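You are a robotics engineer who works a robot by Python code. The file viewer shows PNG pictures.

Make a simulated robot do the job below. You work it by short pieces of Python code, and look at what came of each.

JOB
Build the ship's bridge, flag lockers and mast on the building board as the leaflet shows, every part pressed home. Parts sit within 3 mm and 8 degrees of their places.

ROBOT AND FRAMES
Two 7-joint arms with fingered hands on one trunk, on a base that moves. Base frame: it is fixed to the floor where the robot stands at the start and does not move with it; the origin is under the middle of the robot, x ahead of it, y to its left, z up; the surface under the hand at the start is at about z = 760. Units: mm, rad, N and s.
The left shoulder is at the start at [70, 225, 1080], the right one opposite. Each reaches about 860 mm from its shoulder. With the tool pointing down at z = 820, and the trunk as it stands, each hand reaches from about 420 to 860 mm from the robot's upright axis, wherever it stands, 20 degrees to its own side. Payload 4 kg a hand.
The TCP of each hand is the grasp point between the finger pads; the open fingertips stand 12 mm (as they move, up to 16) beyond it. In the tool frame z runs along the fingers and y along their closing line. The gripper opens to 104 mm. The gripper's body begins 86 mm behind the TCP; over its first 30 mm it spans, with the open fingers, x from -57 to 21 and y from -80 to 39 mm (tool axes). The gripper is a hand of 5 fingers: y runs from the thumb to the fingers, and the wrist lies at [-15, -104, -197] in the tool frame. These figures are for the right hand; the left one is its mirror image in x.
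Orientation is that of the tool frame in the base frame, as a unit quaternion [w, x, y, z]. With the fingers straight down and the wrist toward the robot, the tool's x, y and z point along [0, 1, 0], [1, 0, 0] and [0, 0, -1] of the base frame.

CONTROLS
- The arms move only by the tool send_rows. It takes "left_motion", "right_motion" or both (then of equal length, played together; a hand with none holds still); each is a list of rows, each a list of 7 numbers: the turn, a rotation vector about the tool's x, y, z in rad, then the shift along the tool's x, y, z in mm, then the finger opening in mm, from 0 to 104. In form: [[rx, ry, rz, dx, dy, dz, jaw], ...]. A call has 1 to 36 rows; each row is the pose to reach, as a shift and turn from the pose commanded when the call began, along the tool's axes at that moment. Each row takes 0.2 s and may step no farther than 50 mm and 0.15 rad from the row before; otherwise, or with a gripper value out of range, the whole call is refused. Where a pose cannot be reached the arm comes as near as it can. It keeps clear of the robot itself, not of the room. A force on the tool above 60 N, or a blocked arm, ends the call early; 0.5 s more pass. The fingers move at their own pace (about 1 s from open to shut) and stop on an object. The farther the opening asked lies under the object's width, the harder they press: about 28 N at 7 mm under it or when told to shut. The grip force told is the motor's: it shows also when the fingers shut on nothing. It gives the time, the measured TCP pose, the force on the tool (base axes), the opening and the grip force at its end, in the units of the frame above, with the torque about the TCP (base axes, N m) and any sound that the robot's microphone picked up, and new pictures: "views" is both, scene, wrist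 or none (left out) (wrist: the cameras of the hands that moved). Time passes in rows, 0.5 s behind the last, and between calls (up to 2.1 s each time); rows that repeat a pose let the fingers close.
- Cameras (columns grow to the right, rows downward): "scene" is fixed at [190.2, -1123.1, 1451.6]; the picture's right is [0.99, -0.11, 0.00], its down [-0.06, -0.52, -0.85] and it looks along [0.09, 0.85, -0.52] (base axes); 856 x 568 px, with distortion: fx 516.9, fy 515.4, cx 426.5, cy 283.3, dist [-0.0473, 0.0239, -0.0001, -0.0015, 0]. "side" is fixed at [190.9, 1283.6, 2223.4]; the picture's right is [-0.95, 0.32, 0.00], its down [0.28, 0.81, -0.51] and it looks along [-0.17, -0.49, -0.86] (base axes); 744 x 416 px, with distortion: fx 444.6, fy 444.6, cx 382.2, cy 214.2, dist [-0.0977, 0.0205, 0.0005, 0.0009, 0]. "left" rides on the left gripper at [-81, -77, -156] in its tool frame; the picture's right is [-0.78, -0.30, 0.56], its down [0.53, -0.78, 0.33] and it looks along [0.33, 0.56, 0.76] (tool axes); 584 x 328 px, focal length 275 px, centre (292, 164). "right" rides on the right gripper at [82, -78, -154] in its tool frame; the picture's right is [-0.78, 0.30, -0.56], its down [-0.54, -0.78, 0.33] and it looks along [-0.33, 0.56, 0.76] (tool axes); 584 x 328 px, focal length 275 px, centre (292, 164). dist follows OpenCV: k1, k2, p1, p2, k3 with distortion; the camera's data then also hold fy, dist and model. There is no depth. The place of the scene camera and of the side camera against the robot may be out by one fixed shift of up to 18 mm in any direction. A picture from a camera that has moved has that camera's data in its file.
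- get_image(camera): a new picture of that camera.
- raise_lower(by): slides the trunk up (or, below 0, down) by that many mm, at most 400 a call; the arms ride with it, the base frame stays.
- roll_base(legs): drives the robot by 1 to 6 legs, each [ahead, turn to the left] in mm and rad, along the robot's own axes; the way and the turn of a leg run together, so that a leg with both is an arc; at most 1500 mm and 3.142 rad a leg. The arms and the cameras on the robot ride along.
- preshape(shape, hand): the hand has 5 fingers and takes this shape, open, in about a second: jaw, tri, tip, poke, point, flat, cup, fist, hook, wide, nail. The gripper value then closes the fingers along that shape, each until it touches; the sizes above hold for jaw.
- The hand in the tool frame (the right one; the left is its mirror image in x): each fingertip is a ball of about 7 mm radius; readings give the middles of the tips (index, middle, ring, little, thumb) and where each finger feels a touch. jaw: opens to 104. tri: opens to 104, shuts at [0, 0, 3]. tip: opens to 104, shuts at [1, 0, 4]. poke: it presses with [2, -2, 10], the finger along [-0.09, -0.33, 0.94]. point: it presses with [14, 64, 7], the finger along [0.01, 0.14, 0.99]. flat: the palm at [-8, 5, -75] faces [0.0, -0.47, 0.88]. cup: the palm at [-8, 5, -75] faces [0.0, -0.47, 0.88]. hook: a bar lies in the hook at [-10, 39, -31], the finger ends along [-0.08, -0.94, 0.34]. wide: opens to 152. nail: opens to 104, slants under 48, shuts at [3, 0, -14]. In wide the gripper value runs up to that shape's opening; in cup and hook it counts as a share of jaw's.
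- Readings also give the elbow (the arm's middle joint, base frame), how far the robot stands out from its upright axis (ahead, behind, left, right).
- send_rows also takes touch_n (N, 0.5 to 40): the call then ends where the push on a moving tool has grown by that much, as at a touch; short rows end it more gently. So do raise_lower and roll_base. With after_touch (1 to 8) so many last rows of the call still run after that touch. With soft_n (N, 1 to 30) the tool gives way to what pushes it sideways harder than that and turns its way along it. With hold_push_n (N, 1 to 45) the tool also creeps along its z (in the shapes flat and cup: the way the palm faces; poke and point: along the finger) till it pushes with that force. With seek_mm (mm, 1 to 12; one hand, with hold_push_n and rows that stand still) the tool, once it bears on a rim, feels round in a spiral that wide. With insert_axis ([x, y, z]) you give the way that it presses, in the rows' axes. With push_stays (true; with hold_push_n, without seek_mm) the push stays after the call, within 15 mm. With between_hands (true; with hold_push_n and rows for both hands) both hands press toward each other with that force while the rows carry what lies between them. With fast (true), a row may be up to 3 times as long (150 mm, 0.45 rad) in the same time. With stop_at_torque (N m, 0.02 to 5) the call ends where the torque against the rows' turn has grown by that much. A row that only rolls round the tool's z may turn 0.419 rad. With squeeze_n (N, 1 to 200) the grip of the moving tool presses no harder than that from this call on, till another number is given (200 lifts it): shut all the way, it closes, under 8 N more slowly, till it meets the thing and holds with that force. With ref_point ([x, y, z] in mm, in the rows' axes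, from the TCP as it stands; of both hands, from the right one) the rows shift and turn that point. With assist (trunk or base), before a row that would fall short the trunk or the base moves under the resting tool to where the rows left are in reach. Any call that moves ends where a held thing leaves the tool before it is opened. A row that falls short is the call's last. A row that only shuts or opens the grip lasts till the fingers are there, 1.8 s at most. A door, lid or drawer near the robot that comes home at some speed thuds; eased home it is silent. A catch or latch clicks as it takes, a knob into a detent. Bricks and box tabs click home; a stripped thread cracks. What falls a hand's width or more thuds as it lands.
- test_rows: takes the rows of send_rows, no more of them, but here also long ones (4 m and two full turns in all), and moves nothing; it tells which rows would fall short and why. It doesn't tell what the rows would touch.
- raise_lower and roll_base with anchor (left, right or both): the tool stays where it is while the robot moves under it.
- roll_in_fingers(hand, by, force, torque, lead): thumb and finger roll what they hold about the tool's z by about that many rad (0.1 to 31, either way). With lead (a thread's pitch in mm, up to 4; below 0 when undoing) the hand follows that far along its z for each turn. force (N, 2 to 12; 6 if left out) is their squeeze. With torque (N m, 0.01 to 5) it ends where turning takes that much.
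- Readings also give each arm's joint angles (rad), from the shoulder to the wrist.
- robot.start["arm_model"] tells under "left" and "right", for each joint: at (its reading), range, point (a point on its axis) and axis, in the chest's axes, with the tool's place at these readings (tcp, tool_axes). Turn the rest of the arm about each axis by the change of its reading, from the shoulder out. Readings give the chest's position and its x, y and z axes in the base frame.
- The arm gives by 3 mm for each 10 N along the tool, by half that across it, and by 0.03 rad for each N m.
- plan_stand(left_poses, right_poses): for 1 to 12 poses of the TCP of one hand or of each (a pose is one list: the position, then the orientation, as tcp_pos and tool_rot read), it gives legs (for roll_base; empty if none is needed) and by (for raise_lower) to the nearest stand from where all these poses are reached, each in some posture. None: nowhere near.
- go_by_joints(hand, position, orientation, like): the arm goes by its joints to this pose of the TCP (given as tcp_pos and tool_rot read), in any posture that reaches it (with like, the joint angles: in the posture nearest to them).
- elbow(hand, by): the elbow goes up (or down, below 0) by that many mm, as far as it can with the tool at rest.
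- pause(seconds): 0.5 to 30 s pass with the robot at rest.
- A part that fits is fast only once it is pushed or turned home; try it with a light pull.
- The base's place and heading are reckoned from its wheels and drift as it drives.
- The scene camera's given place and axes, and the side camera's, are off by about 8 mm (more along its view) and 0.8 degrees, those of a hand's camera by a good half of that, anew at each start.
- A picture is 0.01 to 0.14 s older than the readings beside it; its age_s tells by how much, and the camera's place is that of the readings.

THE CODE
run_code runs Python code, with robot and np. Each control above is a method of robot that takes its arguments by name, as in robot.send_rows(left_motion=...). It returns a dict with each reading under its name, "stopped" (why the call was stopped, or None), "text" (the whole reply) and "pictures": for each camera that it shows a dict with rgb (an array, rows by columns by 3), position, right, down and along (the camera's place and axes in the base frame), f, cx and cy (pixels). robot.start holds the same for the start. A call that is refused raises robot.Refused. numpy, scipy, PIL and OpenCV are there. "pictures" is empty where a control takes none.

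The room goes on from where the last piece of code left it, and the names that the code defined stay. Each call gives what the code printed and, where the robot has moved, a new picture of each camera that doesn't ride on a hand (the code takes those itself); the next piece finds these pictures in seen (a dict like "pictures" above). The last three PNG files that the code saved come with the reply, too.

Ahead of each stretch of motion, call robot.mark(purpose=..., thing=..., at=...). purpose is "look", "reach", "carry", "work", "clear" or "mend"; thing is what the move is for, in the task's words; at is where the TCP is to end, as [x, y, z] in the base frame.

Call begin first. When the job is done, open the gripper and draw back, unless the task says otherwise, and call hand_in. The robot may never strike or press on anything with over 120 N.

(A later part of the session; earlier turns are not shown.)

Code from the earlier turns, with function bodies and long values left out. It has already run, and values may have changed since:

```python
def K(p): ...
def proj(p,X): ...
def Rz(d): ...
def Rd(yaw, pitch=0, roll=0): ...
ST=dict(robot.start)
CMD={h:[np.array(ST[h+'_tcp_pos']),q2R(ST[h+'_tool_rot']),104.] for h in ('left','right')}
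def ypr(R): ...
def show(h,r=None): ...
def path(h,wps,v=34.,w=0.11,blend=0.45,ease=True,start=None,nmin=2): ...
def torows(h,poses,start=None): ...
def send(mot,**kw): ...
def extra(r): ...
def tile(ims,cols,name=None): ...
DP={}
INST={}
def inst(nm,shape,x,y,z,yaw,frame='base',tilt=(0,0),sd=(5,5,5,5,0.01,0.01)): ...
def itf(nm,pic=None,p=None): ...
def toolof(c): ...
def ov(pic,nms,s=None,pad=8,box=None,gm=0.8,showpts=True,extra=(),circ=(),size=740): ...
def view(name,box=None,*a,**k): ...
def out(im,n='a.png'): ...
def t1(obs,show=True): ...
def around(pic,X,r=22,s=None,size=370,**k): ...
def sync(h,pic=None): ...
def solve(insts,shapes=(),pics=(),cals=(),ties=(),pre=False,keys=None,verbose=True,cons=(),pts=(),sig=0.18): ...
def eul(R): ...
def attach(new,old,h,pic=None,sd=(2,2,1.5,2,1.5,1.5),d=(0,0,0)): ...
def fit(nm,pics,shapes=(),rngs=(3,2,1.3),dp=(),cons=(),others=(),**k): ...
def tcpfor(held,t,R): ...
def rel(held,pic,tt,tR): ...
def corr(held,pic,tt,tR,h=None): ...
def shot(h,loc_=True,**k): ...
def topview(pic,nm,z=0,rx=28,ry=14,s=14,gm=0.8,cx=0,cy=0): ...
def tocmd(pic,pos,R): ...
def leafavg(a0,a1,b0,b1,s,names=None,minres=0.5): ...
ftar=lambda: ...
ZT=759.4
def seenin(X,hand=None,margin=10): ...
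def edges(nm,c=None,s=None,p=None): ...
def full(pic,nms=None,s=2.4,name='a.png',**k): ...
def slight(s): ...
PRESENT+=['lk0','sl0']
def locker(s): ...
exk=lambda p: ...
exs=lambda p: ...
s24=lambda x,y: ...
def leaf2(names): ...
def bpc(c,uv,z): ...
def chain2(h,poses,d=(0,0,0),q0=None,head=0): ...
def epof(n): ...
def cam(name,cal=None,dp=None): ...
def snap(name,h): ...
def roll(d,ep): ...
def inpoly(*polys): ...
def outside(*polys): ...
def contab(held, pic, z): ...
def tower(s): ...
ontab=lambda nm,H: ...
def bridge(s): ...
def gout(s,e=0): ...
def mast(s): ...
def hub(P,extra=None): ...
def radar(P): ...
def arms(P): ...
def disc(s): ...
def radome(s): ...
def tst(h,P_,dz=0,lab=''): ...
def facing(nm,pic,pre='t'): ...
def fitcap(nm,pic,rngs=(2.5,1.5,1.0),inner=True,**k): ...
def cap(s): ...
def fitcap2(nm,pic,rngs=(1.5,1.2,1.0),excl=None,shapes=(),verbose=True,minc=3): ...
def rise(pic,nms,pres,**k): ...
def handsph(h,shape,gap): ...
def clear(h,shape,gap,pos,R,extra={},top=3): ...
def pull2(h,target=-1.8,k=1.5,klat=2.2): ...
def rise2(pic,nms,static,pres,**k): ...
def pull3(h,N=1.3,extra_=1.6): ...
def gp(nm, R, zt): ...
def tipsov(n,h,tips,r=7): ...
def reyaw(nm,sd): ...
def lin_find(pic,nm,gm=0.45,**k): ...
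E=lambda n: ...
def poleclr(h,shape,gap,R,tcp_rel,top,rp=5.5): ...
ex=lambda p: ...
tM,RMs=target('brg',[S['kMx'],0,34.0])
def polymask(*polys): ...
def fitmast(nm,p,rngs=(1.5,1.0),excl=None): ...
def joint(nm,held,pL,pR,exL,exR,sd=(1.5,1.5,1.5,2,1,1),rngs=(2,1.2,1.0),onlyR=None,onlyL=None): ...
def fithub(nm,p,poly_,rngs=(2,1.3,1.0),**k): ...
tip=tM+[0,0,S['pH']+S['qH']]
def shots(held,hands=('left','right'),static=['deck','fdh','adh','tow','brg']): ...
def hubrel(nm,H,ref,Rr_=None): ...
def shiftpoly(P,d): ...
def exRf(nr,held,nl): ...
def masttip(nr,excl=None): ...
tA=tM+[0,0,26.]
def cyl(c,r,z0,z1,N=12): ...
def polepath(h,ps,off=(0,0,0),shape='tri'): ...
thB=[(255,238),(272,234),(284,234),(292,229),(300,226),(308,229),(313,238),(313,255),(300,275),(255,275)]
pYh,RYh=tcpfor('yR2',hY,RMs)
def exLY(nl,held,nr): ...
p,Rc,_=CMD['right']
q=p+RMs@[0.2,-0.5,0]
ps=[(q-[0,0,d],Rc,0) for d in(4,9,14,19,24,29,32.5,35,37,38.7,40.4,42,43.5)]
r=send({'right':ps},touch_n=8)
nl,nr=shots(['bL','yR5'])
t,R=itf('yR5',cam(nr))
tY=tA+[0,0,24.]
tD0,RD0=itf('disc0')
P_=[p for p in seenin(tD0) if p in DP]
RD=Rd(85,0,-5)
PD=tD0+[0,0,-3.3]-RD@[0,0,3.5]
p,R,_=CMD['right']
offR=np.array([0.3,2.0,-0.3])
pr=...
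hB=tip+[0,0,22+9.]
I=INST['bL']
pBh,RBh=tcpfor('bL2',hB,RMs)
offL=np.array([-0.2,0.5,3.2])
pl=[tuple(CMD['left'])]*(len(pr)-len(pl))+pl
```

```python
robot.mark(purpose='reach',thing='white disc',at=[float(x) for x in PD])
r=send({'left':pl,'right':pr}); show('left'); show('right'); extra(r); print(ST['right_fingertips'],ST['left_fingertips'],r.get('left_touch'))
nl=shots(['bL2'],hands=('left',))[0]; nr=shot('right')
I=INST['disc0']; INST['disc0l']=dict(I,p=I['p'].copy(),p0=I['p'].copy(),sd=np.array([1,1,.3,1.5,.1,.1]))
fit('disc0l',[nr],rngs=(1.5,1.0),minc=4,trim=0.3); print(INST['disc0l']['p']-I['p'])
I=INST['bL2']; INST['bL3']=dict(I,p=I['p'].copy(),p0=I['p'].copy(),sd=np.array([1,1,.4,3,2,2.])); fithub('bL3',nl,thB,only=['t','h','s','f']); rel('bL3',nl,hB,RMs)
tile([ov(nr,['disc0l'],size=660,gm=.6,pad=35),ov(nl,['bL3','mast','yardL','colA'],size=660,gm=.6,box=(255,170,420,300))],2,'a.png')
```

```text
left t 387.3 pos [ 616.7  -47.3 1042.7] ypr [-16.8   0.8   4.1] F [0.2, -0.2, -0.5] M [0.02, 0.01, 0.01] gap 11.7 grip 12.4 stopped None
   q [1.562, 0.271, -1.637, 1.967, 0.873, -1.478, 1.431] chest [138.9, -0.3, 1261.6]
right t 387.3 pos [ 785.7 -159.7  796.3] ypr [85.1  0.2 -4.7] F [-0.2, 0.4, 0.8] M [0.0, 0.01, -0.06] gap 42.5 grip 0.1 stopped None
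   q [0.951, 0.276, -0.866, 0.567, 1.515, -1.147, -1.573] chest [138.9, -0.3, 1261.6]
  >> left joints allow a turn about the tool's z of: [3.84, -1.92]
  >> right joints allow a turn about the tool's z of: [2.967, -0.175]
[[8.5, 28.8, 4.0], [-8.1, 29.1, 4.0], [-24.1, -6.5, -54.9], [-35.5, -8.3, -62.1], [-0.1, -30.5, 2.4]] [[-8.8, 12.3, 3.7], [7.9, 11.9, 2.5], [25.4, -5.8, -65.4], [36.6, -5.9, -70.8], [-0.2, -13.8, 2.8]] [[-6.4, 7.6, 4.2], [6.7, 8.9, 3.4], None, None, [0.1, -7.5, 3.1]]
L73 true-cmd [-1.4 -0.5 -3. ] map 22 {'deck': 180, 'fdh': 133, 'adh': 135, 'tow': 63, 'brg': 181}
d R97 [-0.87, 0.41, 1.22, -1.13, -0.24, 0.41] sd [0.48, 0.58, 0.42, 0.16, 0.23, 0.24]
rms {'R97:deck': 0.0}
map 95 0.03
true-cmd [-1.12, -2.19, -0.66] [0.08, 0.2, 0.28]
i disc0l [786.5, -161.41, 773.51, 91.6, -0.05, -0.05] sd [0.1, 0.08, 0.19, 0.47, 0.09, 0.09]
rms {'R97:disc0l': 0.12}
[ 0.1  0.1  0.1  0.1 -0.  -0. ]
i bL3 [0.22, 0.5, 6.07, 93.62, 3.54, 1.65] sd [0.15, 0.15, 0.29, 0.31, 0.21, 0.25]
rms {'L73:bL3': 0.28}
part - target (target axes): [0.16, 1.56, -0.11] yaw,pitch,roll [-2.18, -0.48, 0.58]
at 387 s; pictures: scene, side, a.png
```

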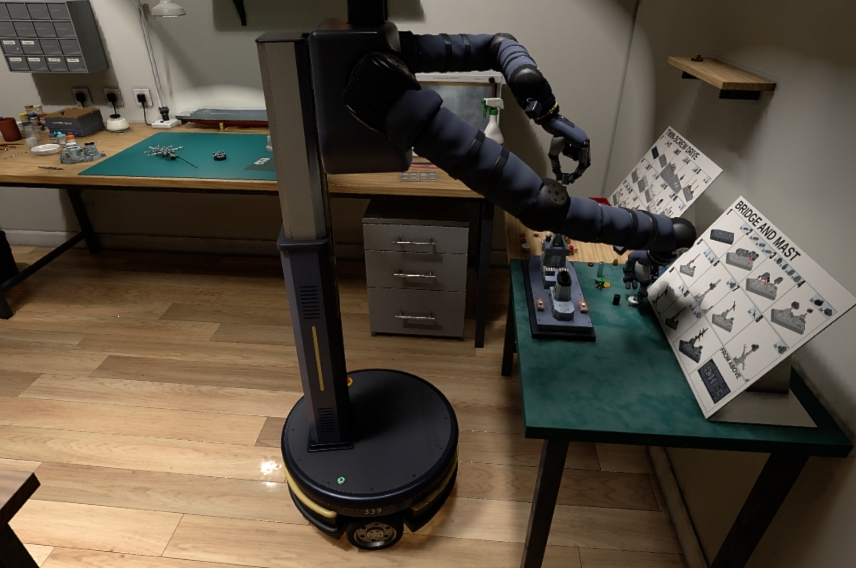

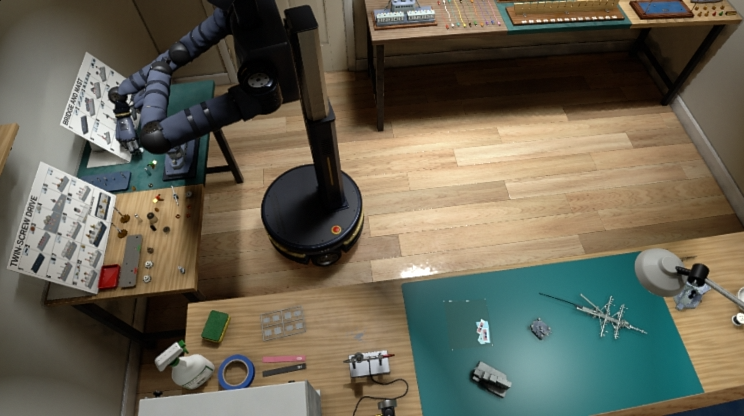

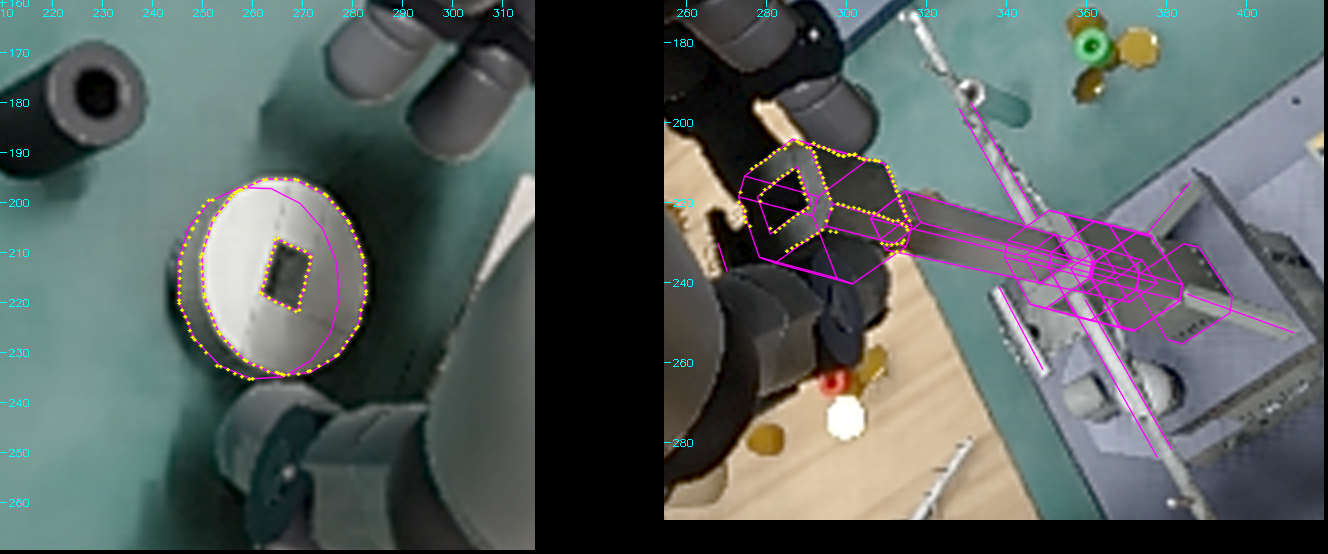

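```python
tD0,RD0=itf('disc0l'); PD=tD0+[0,0,-3.3]-RD@[0,0.2,3.5]
robot.mark(purpose='reach',thing='white disc',at=[float(x) for x in PD])
cr,cRr=tocmd(nr,PD,RD)
r=send({'right':path('right',[(cr+[0,0,12],cRr,44),(cr,cRr,44)],v=5)},touch_n=3); show('right'); extra(r); print(r.get('right_touch'),ST['right_fingertips'])
nr=shot('right'); I=INST['disc0l']; INST['_z']=dict(I,p=I['p'].copy(),p0=I['p'].copy(),sd=np.array([1,1,.3,1,.1,.1]))
fit('_z',[nr],rngs=(1.5,1.0),minc=4,trim=0.3); dd=INST['_z']['p']-I['p']; err=RD.T@(toolof(cam(nr))[0]-PD-dd[:3]); print(dd,'tcp err in tool axes',err,ypr(toolof(cam(nr))[1])-ypr(RD))
if not r['stopped'] and np.abs(err).max()<3:
    if np.abs(err).max()>0.9: cr=cr-RD@(err*0.5)
    r=send({'right':[(cr,cRr,44),(cr,cRr,0),(cr,cRr,0),(cr,cRr,0)]},squeeze_n=10); show('right'); extra(r); print(ST['right_fingertips'],r.get('right_touch'))
    nr=shot('right'); attach('dR','_z','right',nr,sd=(1.5,1.5,.6,5,3,3))
out(ov(nr,['dR'],size=700,gm=.6,pad=20),'b.png')
```

```text
right t 389.0 pos [ 786.3 -161.3  773.7] ypr [85.2 -0.  -5.3] F [1.1, 0.0, 1.2] M [-0.02, 0.01, 0.0] gap 42.5 grip 0.1 stopped None
   q [0.976, 0.199, -0.841, 0.374, 1.529, -1.119, -1.71] chest [139.0, -0.1, 1261.6]
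  >> right joints allow a turn about the tool's z of: [2.967, 0.0]
None [[8.5, 28.8, 4.0], [-8.1, 29.1, 4.0], [-24.1, -6.5, -54.9], [-35.5, -8.3, -62.1], [-0.1, -30.5, 2.4]]
d R98 [-1.15, -0.32, -0.9, -0.14, -0.11, 0.08] sd [0.51, 0.62, 0.48, 0.17, 0.29, 0.25]
rms {'R98:deck': 0.07}
map 76 0.05
true-cmd [-0.91, -3.27, -0.47] [0.16, 0.3, 0.05]
i _z [786.38, -161.92, 774.06, 91.4, -0.05, -0.11] sd [0.1, 0.08, 0.17, 0.43, 0.09, 0.09]
rms {'R98:_z': 0.12}
[-0.1 -0.5  0.5 -0.2 -0.  -0.1] tcp err in tool axes [-0.3 -0.5  0.4] [ 0.1  0.1 -0.2]
right t 390.9 pos [ 786.6 -161.6  773.2] ypr [85.1  0.1 -5.2] F [-0.6, -0.5, -0.6] M [0.0, 0.0, 0.02] gap 23.5 grip 10.2 stopped None
   q [0.979, 0.194, -0.84, 0.36, 1.531, -1.119, -1.717] chest [139.0, -0.1, 1261.6]
  >> right joints allow a turn about the tool's z of: [2.967, 0.0]
[[8.9, 18.6, 4.1], [-8.8, 18.2, 3.7], [-24.2, -6.6, -61.3], [-36.6, -7.2, -67.3], [1.0, -19.3, 3.7]] [[5.5, 14.4, 4.5], [-5.9, 14.0, 3.0], None, None, [1.1, -13.8, 2.5]]
d R99 [-0.78, 0.13, 0.3, -0.13, 0.17, 0.01] sd [0.49, 0.61, 0.47, 0.17, 0.28, 0.24]
rms {'R99:deck': 0.02}
map 82 0.04
true-cmd [-0.62, -3.4, -1.06] [0.1, 0.34, 0.13]
at 391 s; pictures: scene, side, b.png
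```

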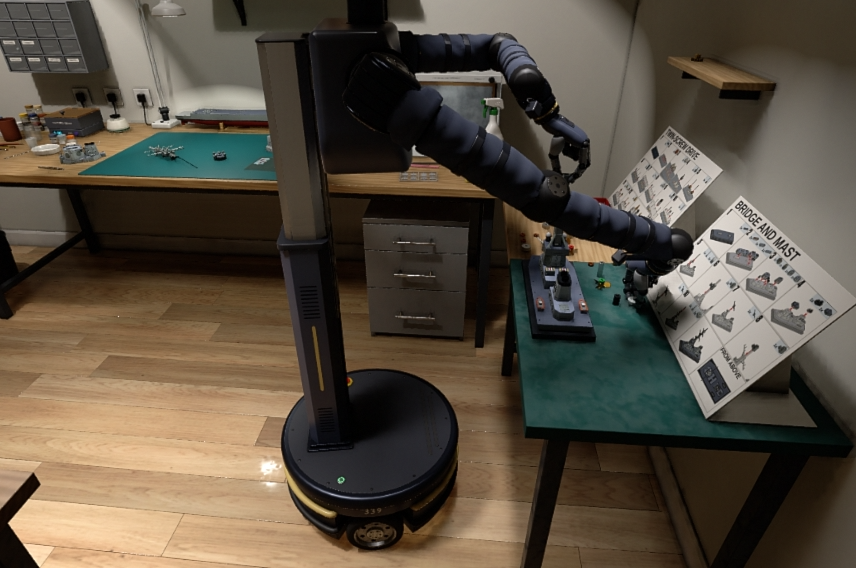

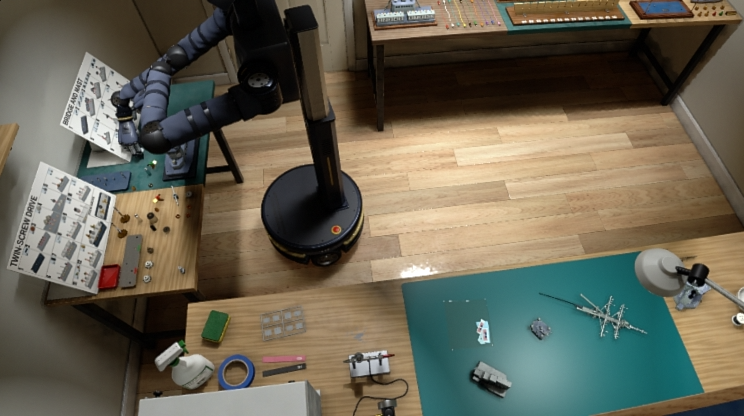

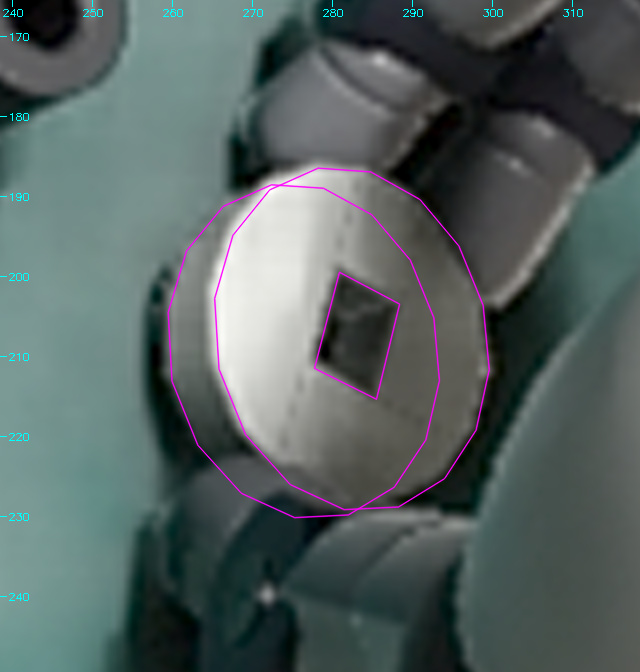

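```python
def handdist(pl_,Rl_,pr_,Rr_,gl=14,gr=19,sl='tri',sr='tri'):
    A=handsph('left',sl,gl); B=handsph('right',sr,gr); PA_=A[:,:3]@Rl_.T+pl_; PB_=B[:,:3]@Rr_.T+pr_
    return round(float((np.linalg.norm(PA_[:,None]-PB_[None],axis=2)-A[:,3][:,None]-B[:,3][None]).min()))
W=np.array([662,-197,1062.]); RW=Rd(72.5,0,-5)
print(handdist(pBh,RBh,W,RW),handdist(pBh-[0,0,70],RBh,W,RW),handdist(tip+[0,0,25],Rd(-101,0,0),W,RW),handdist(tip+[0,0,-25],Rd(-101,0,0),W,RW))
pr0,Rr0,_=CMD['right']
pr=path('right',[(pr0+[-6,0,55],Rr0,0),((715,-195,960),Rd(78,0,-5),0),(W,RW,0)],v=27)
print(len(pr),robot.test_rows(right_motion=torows('right',pr))['text'][:60],[clear('right','tri',19,q_,R_,top=1) for q_,R_,j in pr[:5]])
robot.mark(purpose='carry',thing='white disc',at=[618.,-49.,1010.])
r=send({'right':pr}); show('right'); extra(r); print(ST['right_fingertips'],r.get('right_touch'))
nl,nr=shots(['bL3','dR'])
t,R=itf('bL3',cam(nl)); inst('_a','colB',*t,0); INST['_a']['p'][3:]=eul(R)
full(nr,['_a','mast','yardL','dR','brg','deck'],name='b.png')
out(around(nr,tip+[0,0,12],r=35,size=700,gm=.6,lines=list(edges('_a',cam(nr)).values())+list(edges('mast',cam(nr)).values())),'a.png')
```

```text
71 79 57 59
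14 every row is in reach
right fingertips at the last pose, as  [[('leaf1', 21.8)], [('spacer', 26.3)], [('spacer', 39.3)], [('spacer', 56.8)], [('spacer', 77.6)]]
right t 394.2 pos [ 660.7 -198.2 1060.1] ypr [72.6  0.  -4.7] F [0.0, -0.4, -0.3] M [-0.01, 0.01, 0.05] gap 23.0 grip 10.4 stopped None
   q [0.953, 0.892, -0.747, 1.824, 1.534, -1.358, -0.555] chest [140.1, -0.6, 1263.6]
  >> right joints allow a turn about the tool's z of: [3.142, -2.618]
[[9.6, 18.0, 3.8], [-8.8, 18.2, 3.7], [-25.3, -3.5, -66.2], [-36.5, -3.9, -69.7], [-0.6, -19.7, 2.4]] [[6.4, 13.9, 3.4], [-5.5, 12.3, 3.8], None, None, [-0.1, -14.9, 2.9]]
L74 true-cmd [-0.9 -0.1 -3.2] map 42 {'deck': 182, 'fdh': 133, 'adh': 132, 'tow': 64, 'brg': 181}
R100 true-cmd [-1.9 -2.9 -1.4] map 88 {'deck': 199, 'fdh': 86, 'adh': 143, 'tow': 55, 'brg': 135}
at 394 s; pictures: scene, side, b.png, a.png
```

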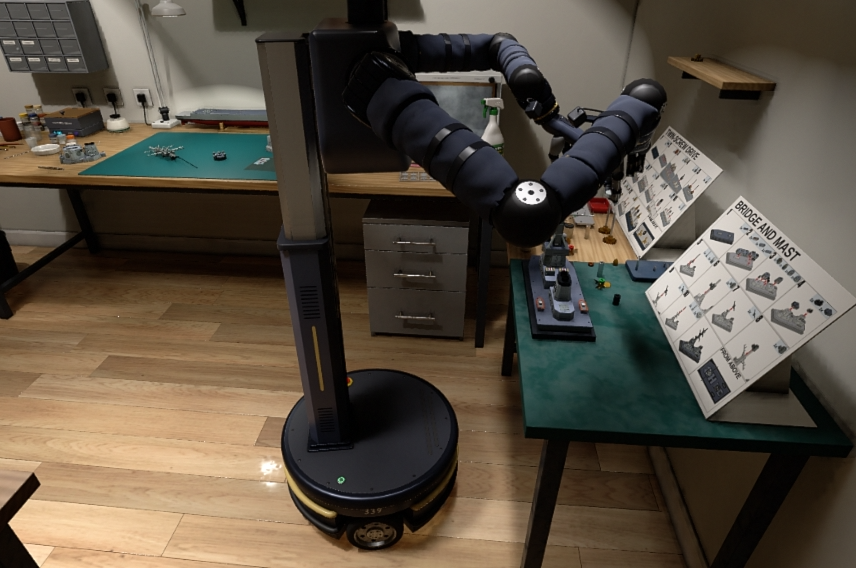

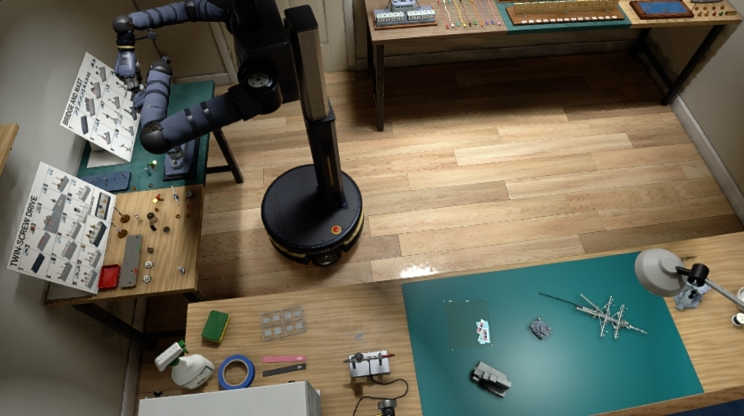

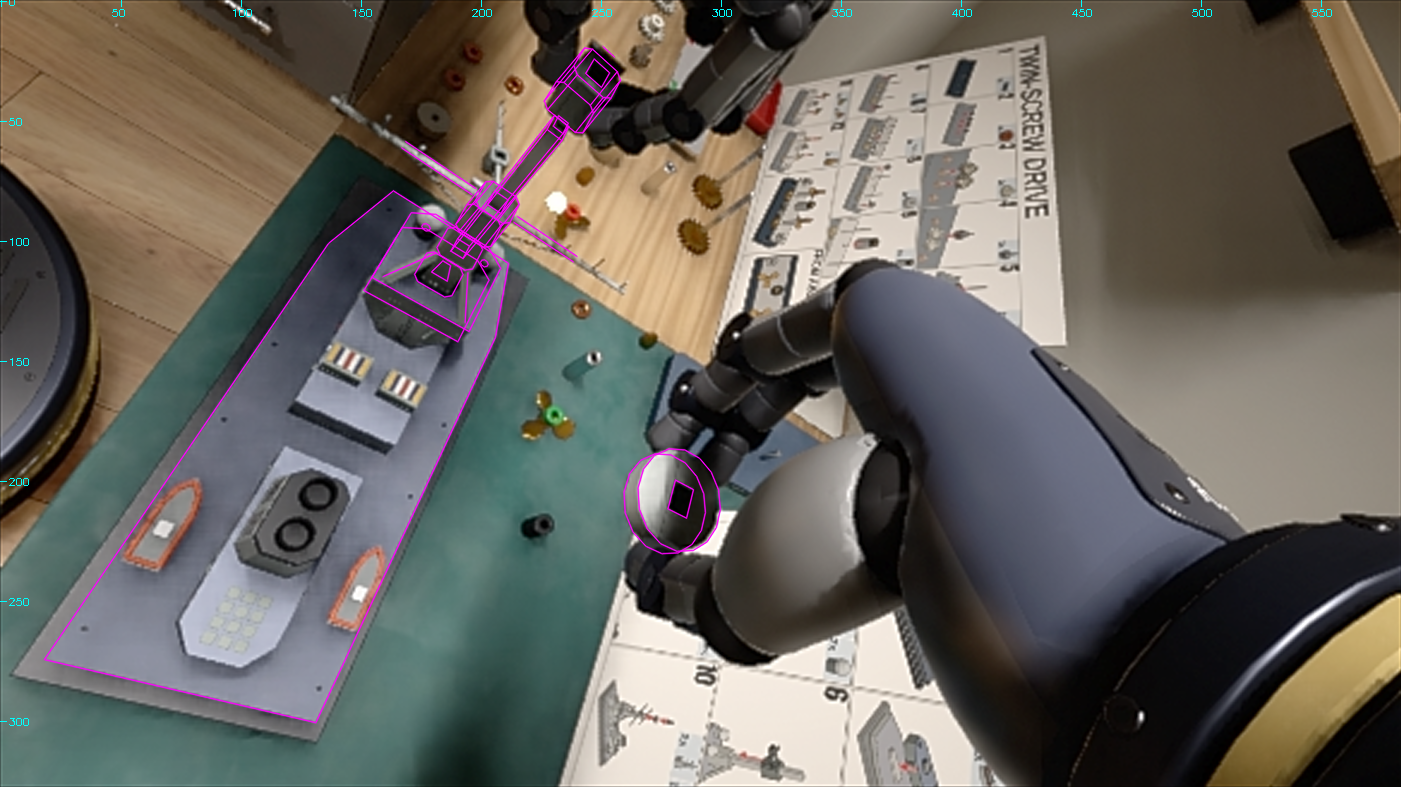

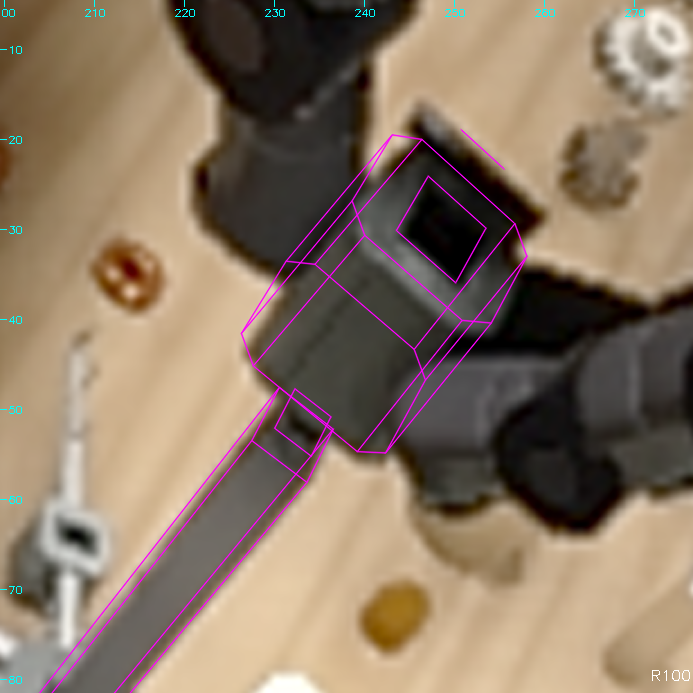

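```python
def joint(nm,held,pL,pR,exL,exR,sd=(1.5,1.5,1.5,2,1,1),rngs=(2,1.2,1.0),onlyR=None,onlyL=None,gm=0.7,minc=5,trim=1.3):
    t,R=itf(held,cam(pL)); e=eul(R); inst(nm,INST[held]['shape'],*t,e[0],tilt=(e[1],e[2]),sd=sd)
    for rg in rngs:
        lin_find(pL,nm,gm=gm,rng=rg,minc=minc,usemask=False,excl=exL,only=onlyL,trim=trim); lin_find(pR,nm,gm=gm,rng=rg,minc=minc,usemask=False,excl=exR,only=onlyR,trim=trim)
        solve([nm],keys=[(pL,nm),(pR,nm)],verbose=rg==rngs[-1])
    print('moved',(INST[nm]['p']-INST[nm]['p0']).round(2))
uB=proj(cam('R100'),itf('_a')[0])[0]
def exRB(nr,held,nl):
    d=proj(cam(nr),itf(held,cam(nl))[0])[0]-uB
    return inpoly(shiftpoly([(242.5,47),(250,42),(262,42),(262,62),(243,62),(243.5,54)],d),shiftpoly([(243,10),(265,25),(260,33),(244,20.5)],d))
joint('_a','bL3',nl,nr,inpoly(thB),exRB(nr,'bL3',nl),sd=(1.5,1.5,1.5,2,2,2),onlyL=['t','h','s','f'],onlyR=['t','h','s','f'])
hubrel('_a',22,tip)
a=ov(nr,['_a'],size=660,gm=.55,pad=10)
attach('bL4','_a','left',nl,sd=(.5,.5,.3,1,.7,.7)); print(INST['bL4']['p'])
robot.mark(purpose='carry',thing='collar with the short platform',at=[float(x) for x in pBh-[0,0,72.5]])
cp,cR=corr('bL4',nl,tip+RMs@[-0.1,0,22+3.5],RMs@Rz(0.2))
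r=send({'left':path('left',[(cp+[0,0,2.5],cR,0),(cp,cR,0)],v=3,w=0.02)},touch_n=2.5); show('left'); extra(r)
nl,nr=shots(['bL4','dR'])
joint('_a','bL4',nl,nr,inpoly(thB),exRB(nr,'bL4',nl),sd=(1,1,1,1.5,1.5,1.5),onlyL=['t','h','s','f'],onlyR=['t','h','s','f'])
hubrel('_a',22,tip)
tile([a,ov(nr,['_a'],size=660,gm=.55,pad=10)],2,'a.png'); out(ov(nl,['_a'],size=660,gm=.55,pad=15),'b.png')
```

```text
i _a [617.89, -47.67, 1046.11, 75.38, -0.03, -0.18] sd [0.05, 0.05, 0.07, 0.22, 0.18, 0.15]
rms {'L74:_a': 0.24, 'R100:_a': 0.23}
moved [ 0.9  0.3 -1.6 -1.4  0.4 -0.8]
top [1.09, 0.39, 29.09] [-3.57, -0.03, -0.18] bottom [1.1, 0.32, 7.09]
[ 0.9  1.   4.4 92.2  4.   0.8]
left t 395.6 pos [ 616.8  -48.3 1039.1] ypr [-12.9   0.8   4.1] F [-0.4, 0.6, -0.7] M [-0.02, -0.02, 0.01] gap 11.1 grip 12.3 stopped None
   q [1.552, 0.244, -1.639, 1.95, 0.862, -1.524, 1.496] chest [139.9, -0.8, 1263.6]
  >> left joints allow a turn about the tool's z of: [4.014, -1.92]
L75 true-cmd [-1.  -0.7 -3. ] map 38 {'deck': 172, 'fdh': 132, 'adh': 118, 'tow': 68, 'brg': 182}
R101 true-cmd [-2.1 -3.1 -1.6] map 87 {'deck': 200, 'fdh': 85, 'adh': 142, 'tow': 55, 'brg': 133}
i _a [617.85, -49.39, 1042.73, 80.08, -0.02, -0.31] sd [0.05, 0.06, 0.08, 0.21, 0.2, 0.16]
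rms {'L75:_a': 0.27, 'R101:_a': 0.26}
moved [-0.1 -0.  -0.   0.8 -0.  -0.2]
top [-0.61, 0.1, 25.7] [1.13, -0.03, -0.31] bottom [-0.6, -0.02, 3.7]
at 396 s; pictures: scene, side, a.png, b.png
```

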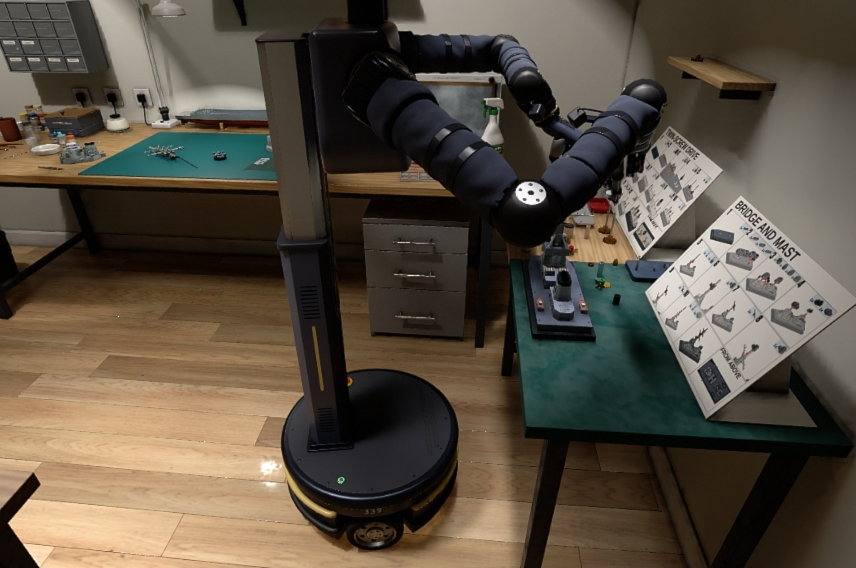

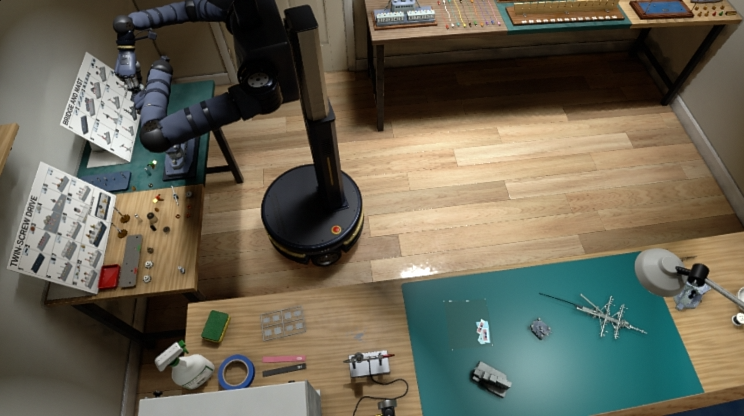

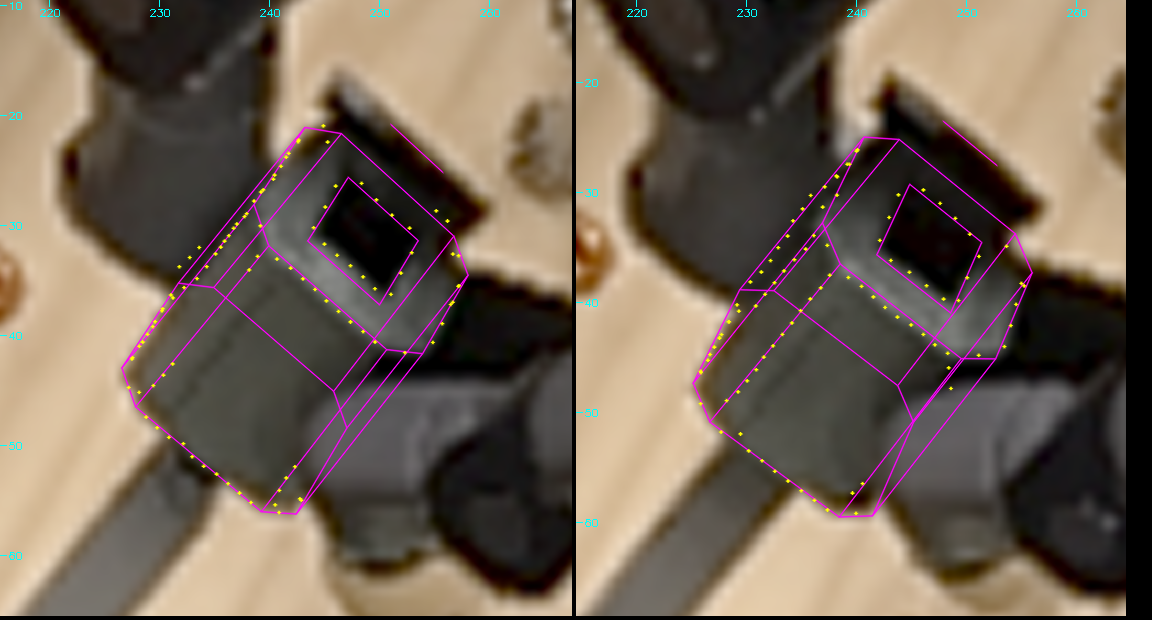

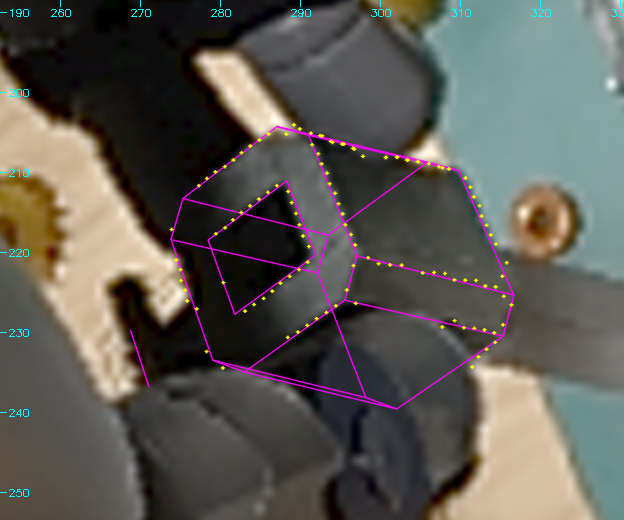

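```python
attach('bL5','_a','left',nl,sd=(.5,.5,.3,1,.7,.7))
robot.mark(purpose='work',thing='collar with the short platform',at=[float(x) for x in pBh-[0,0,72.5]])
cp,cR=corr('bL5',nl,tip+RMs@[-0.1,0,22+2.7],RMs@Rz(0.3))
tB=tY+[0,0,22.]; D=tip[2]+24.7-tB[2]
ds=[1.2,2.7,4.7,7.5,11.5]+list(np.arange(16.5,D-4,5))+[D-3.5,D-1,D+1,D+2.7,D+4.4,D+6,D+7.5]
ps=[(cp,cR,0)]+[(cp-[0,0,d]+RMs@[0.35,0,0]*min(d/40,1),cR,0) for d in ds]; print(len(ps),D)
r=send({'left':ps},touch_n=7.5); show('left'); extra(r); print(ST['left_fingertips'],r.get('left_touch'))
nl,nr=shots(['bL5','dR'])
t,R=itf('bL5',cam(nl)); inst('_a','colB',*t,0); INST['_a']['p'][3:]=eul(R); hubrel('_a',22,tY)
inst('colB','colB',*tB,eul(RMs)[0],sd=(.7,.7,.7,.5,.05,.05))
tile([ov(nl,['colB','mast','yardL'],size=660,gm=.6,box=(215,170,390,300)),ov(nr,['colB','mast','yardL','colA','brg'],size=660,gm=.6,box=(135,30,275,150))],2,'a.png')
```

```text
23 66.17254184672117
STOPPED: stopped in row 23 (left hand): the force on the tool changed by as much as was asked; the commanded pose now lies on the row's line, as far along as the tool got
left t 400.9 pos [617.4 -49.3 971.9] ypr [-13.8   0.6   4.1] F [0.9, 0.5, 1.0] M [0.0, -0.04, 0.02] gap 11.3 grip 12.0 stopped stopped in row 23 (left hand): the force on the tool changed by as much as was asked; the commanded pose now lies on the row's line, as far along as the tool got
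   q [1.457, 0.237, -1.751, 1.909, 0.731, -1.433, 1.532] chest [139.8, 0.5, 1259.5]
  >> left joints allow a turn about the tool's z of: [3.316, -1.745]
  >> stopped in row 23 (left hand): the force on the tool changed by as much as was asked; the commanded pose now lies on the row's line, as far along as the tool got
[[-8.5, 11.5, 2.5], [8.6, 11.9, 4.1], [25.4, -5.8, -65.4], [36.6, -5.9, -70.8], [-0.5, -13.0, 2.7]] [[-5.1, 7.6, 3.5], [6.7, 7.2, 3.5], None, None, [-1.3, -7.6, 2.9]]
L76 true-cmd [-1.2 -1.2  4. ] map 51 {'deck': 162, 'fdh': 143, 'adh': 115, 'tow': 89, 'brg': 210}
R102 true-cmd [-2.3 -2.9 -1.5] map 87 {'deck': 198, 'fdh': 85, 'adh': 142, 'tow': 56, 'brg': 138}
top [-0.38, -0.01, 21.54] [0.26, -0.06, -0.02] bottom [-0.36, -0.01, -0.46]
at 401 s; pictures: scene, side, a.png
```

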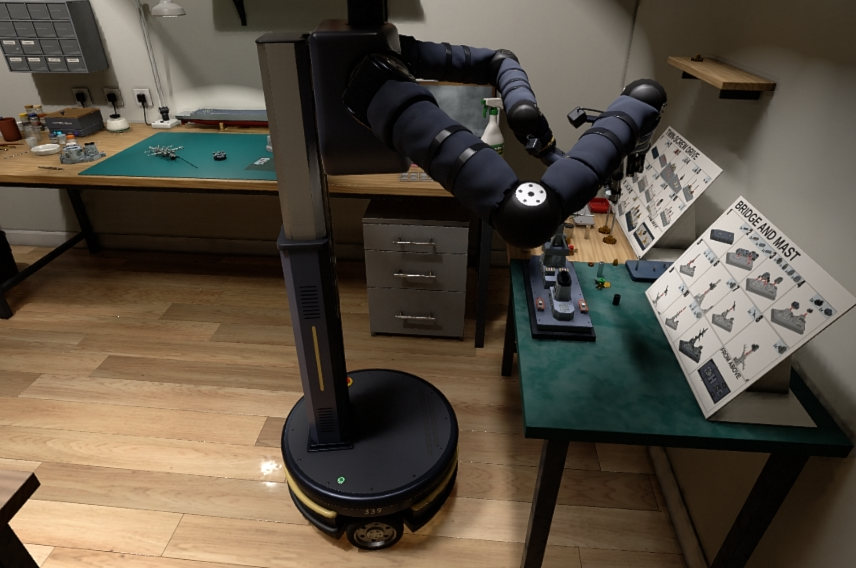

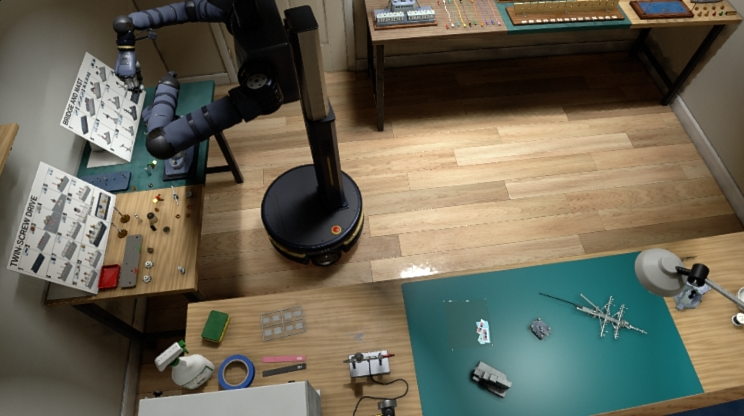

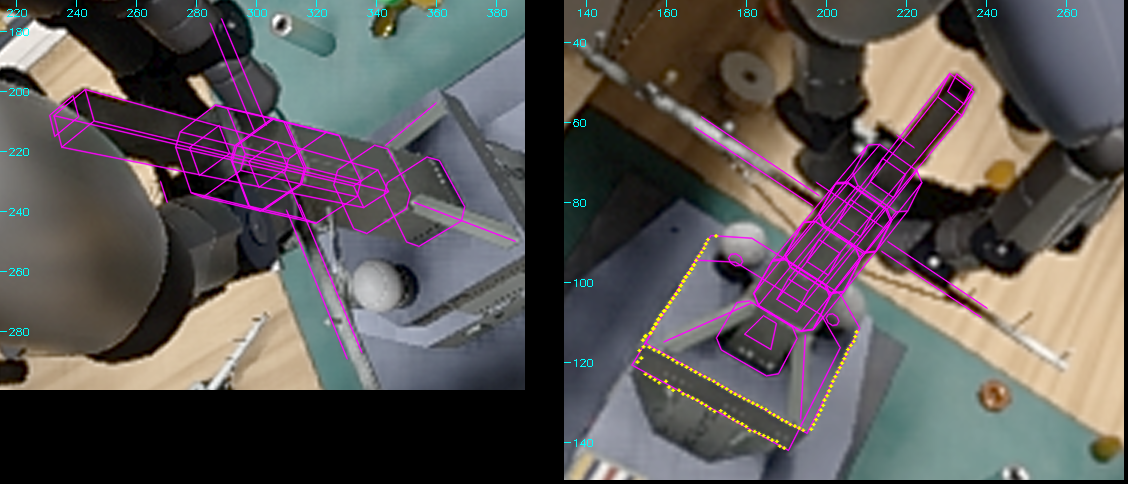

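```python
PRESENT.append('colB')
XA=np.array([663,458,780.]); P_=[p for p in seenin(XA,margin=3)]; print(P_)
ims=[around(p,XA,r=30,size=340,gm=.7) for p in P_[:12]]
tile(ims,4,'a.png')
b=leafavg(105,215,0,90,9); out(b,'b.png')
```

```text
['L18', 'L19', 'L16', 'L17', 'L15', 'L20', 'L21', 'L3', 'L0', 'R96', 'R95', 'R93', 'R94', 'R37', 'R84', 'R85', 'R86', 'R88', 'R80', 'R81', 'R82', 'R83', 'R87', 'R89', 'R90', 'R91', 'R92', 'R36']
[('R1', np.float64(0.52)), ('R2', np.float64(0.67)), ('R38', np.float64(0.67)), ('R39', np.float64(0.68)), ('R50', np.float64(0.81))]
at 401 s; pictures: a.png, b.png
```

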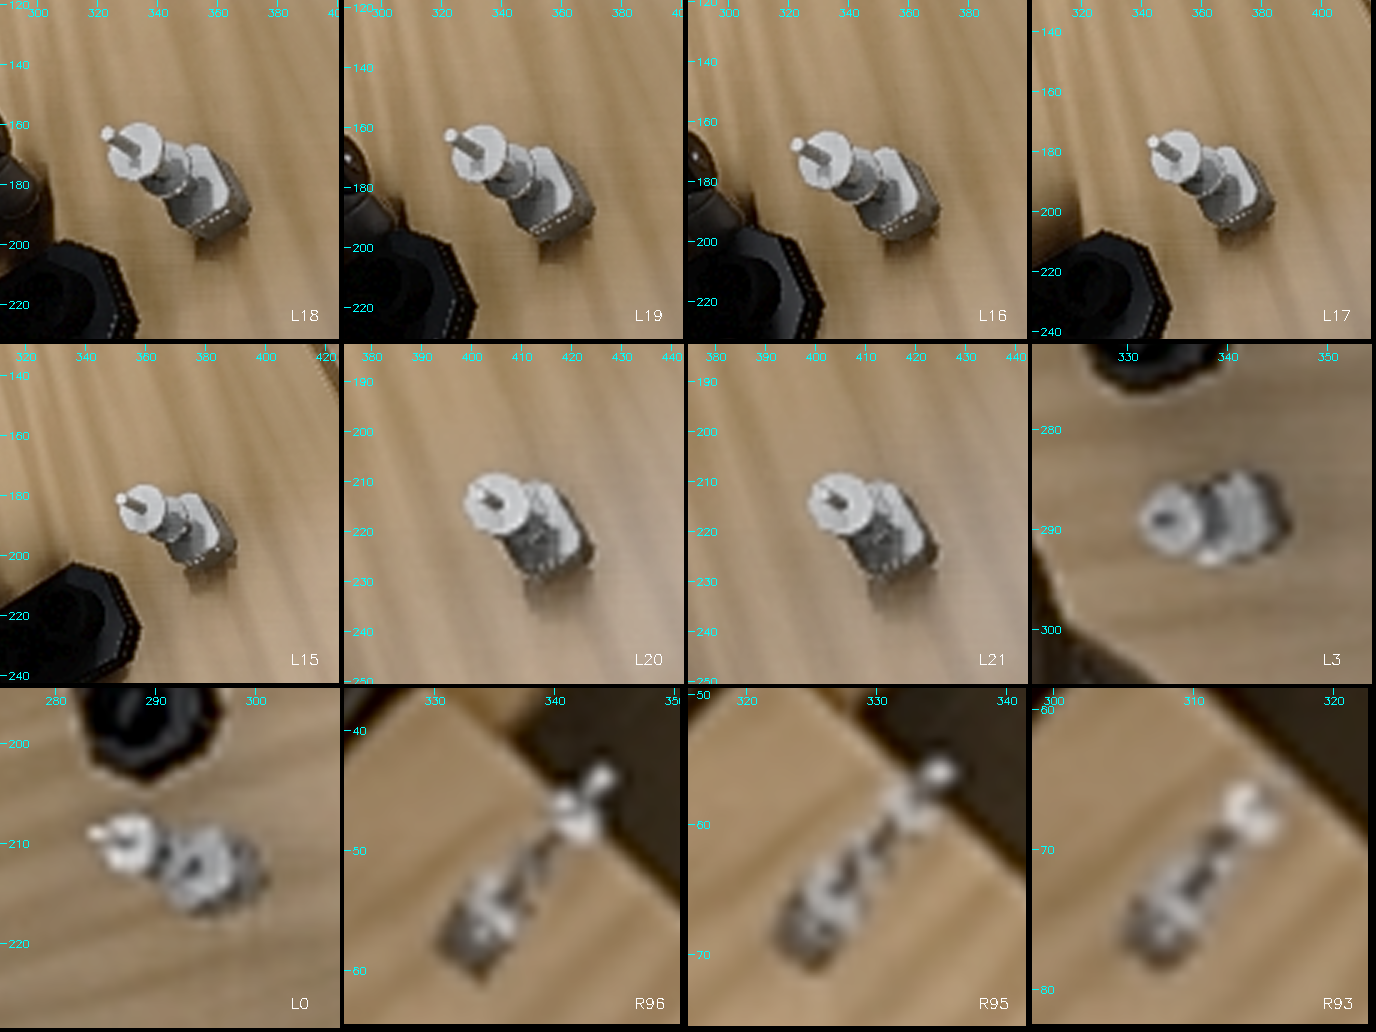

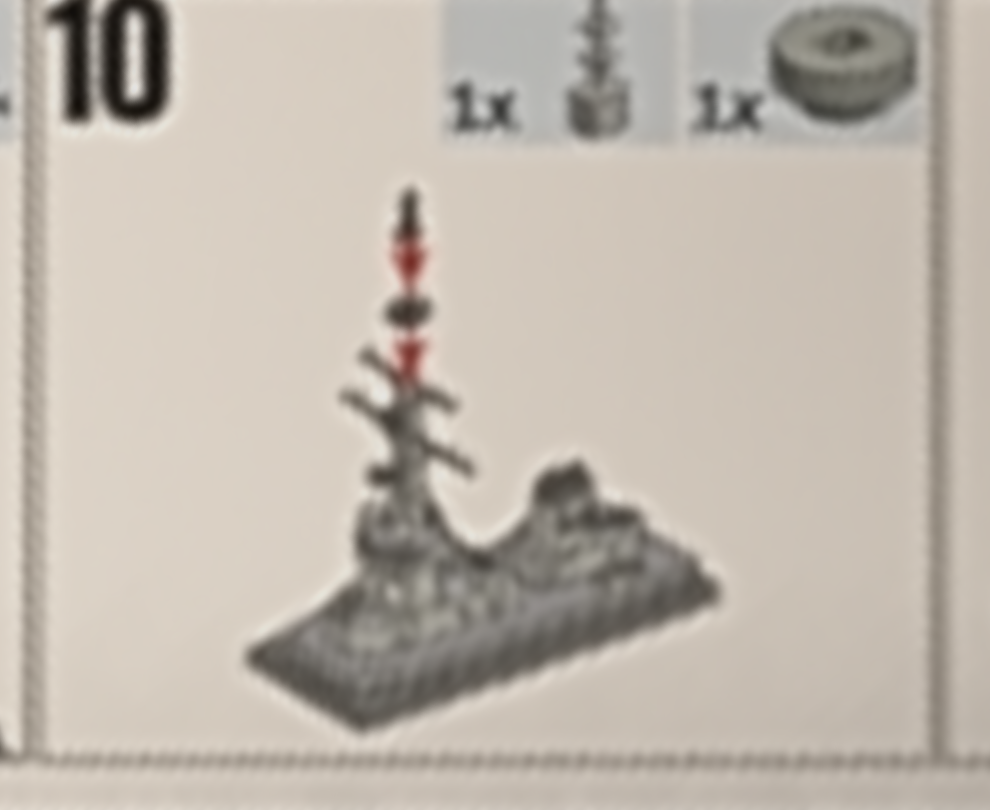

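```python
Xt=t1({'L18':(323.4,163.1),'L15':(351.8,181.3),'L20':(403.1,212.8),'R96':(344,44),'L0':(284,209)})
Xd=t1({'L18':(332.3,168.8),'L15':(359.2,184.4),'L20':(405,214.3),'L0':(287.3,210),'L3':(334.2,289.3),'R96':(341.7,47.3)})
inst('_t0','rad',Xd[0],Xd[1],ZT,0)
ims=[topview(p,'_t0',z=z,rx=16,ry=16,s=10.5,gm=.7) for z in(0,13) for p in('L18','L15','L20','L0')]
tile(ims,4,'a.png')
out(view('L18',(312,150,380,210),14,gm=.65),'b.png')
```

```text
[663.2 458.8 803.4] err 1.65
[663.4 458.5 793.8] err 0.77
at 401 s; pictures: a.png, b.png
```

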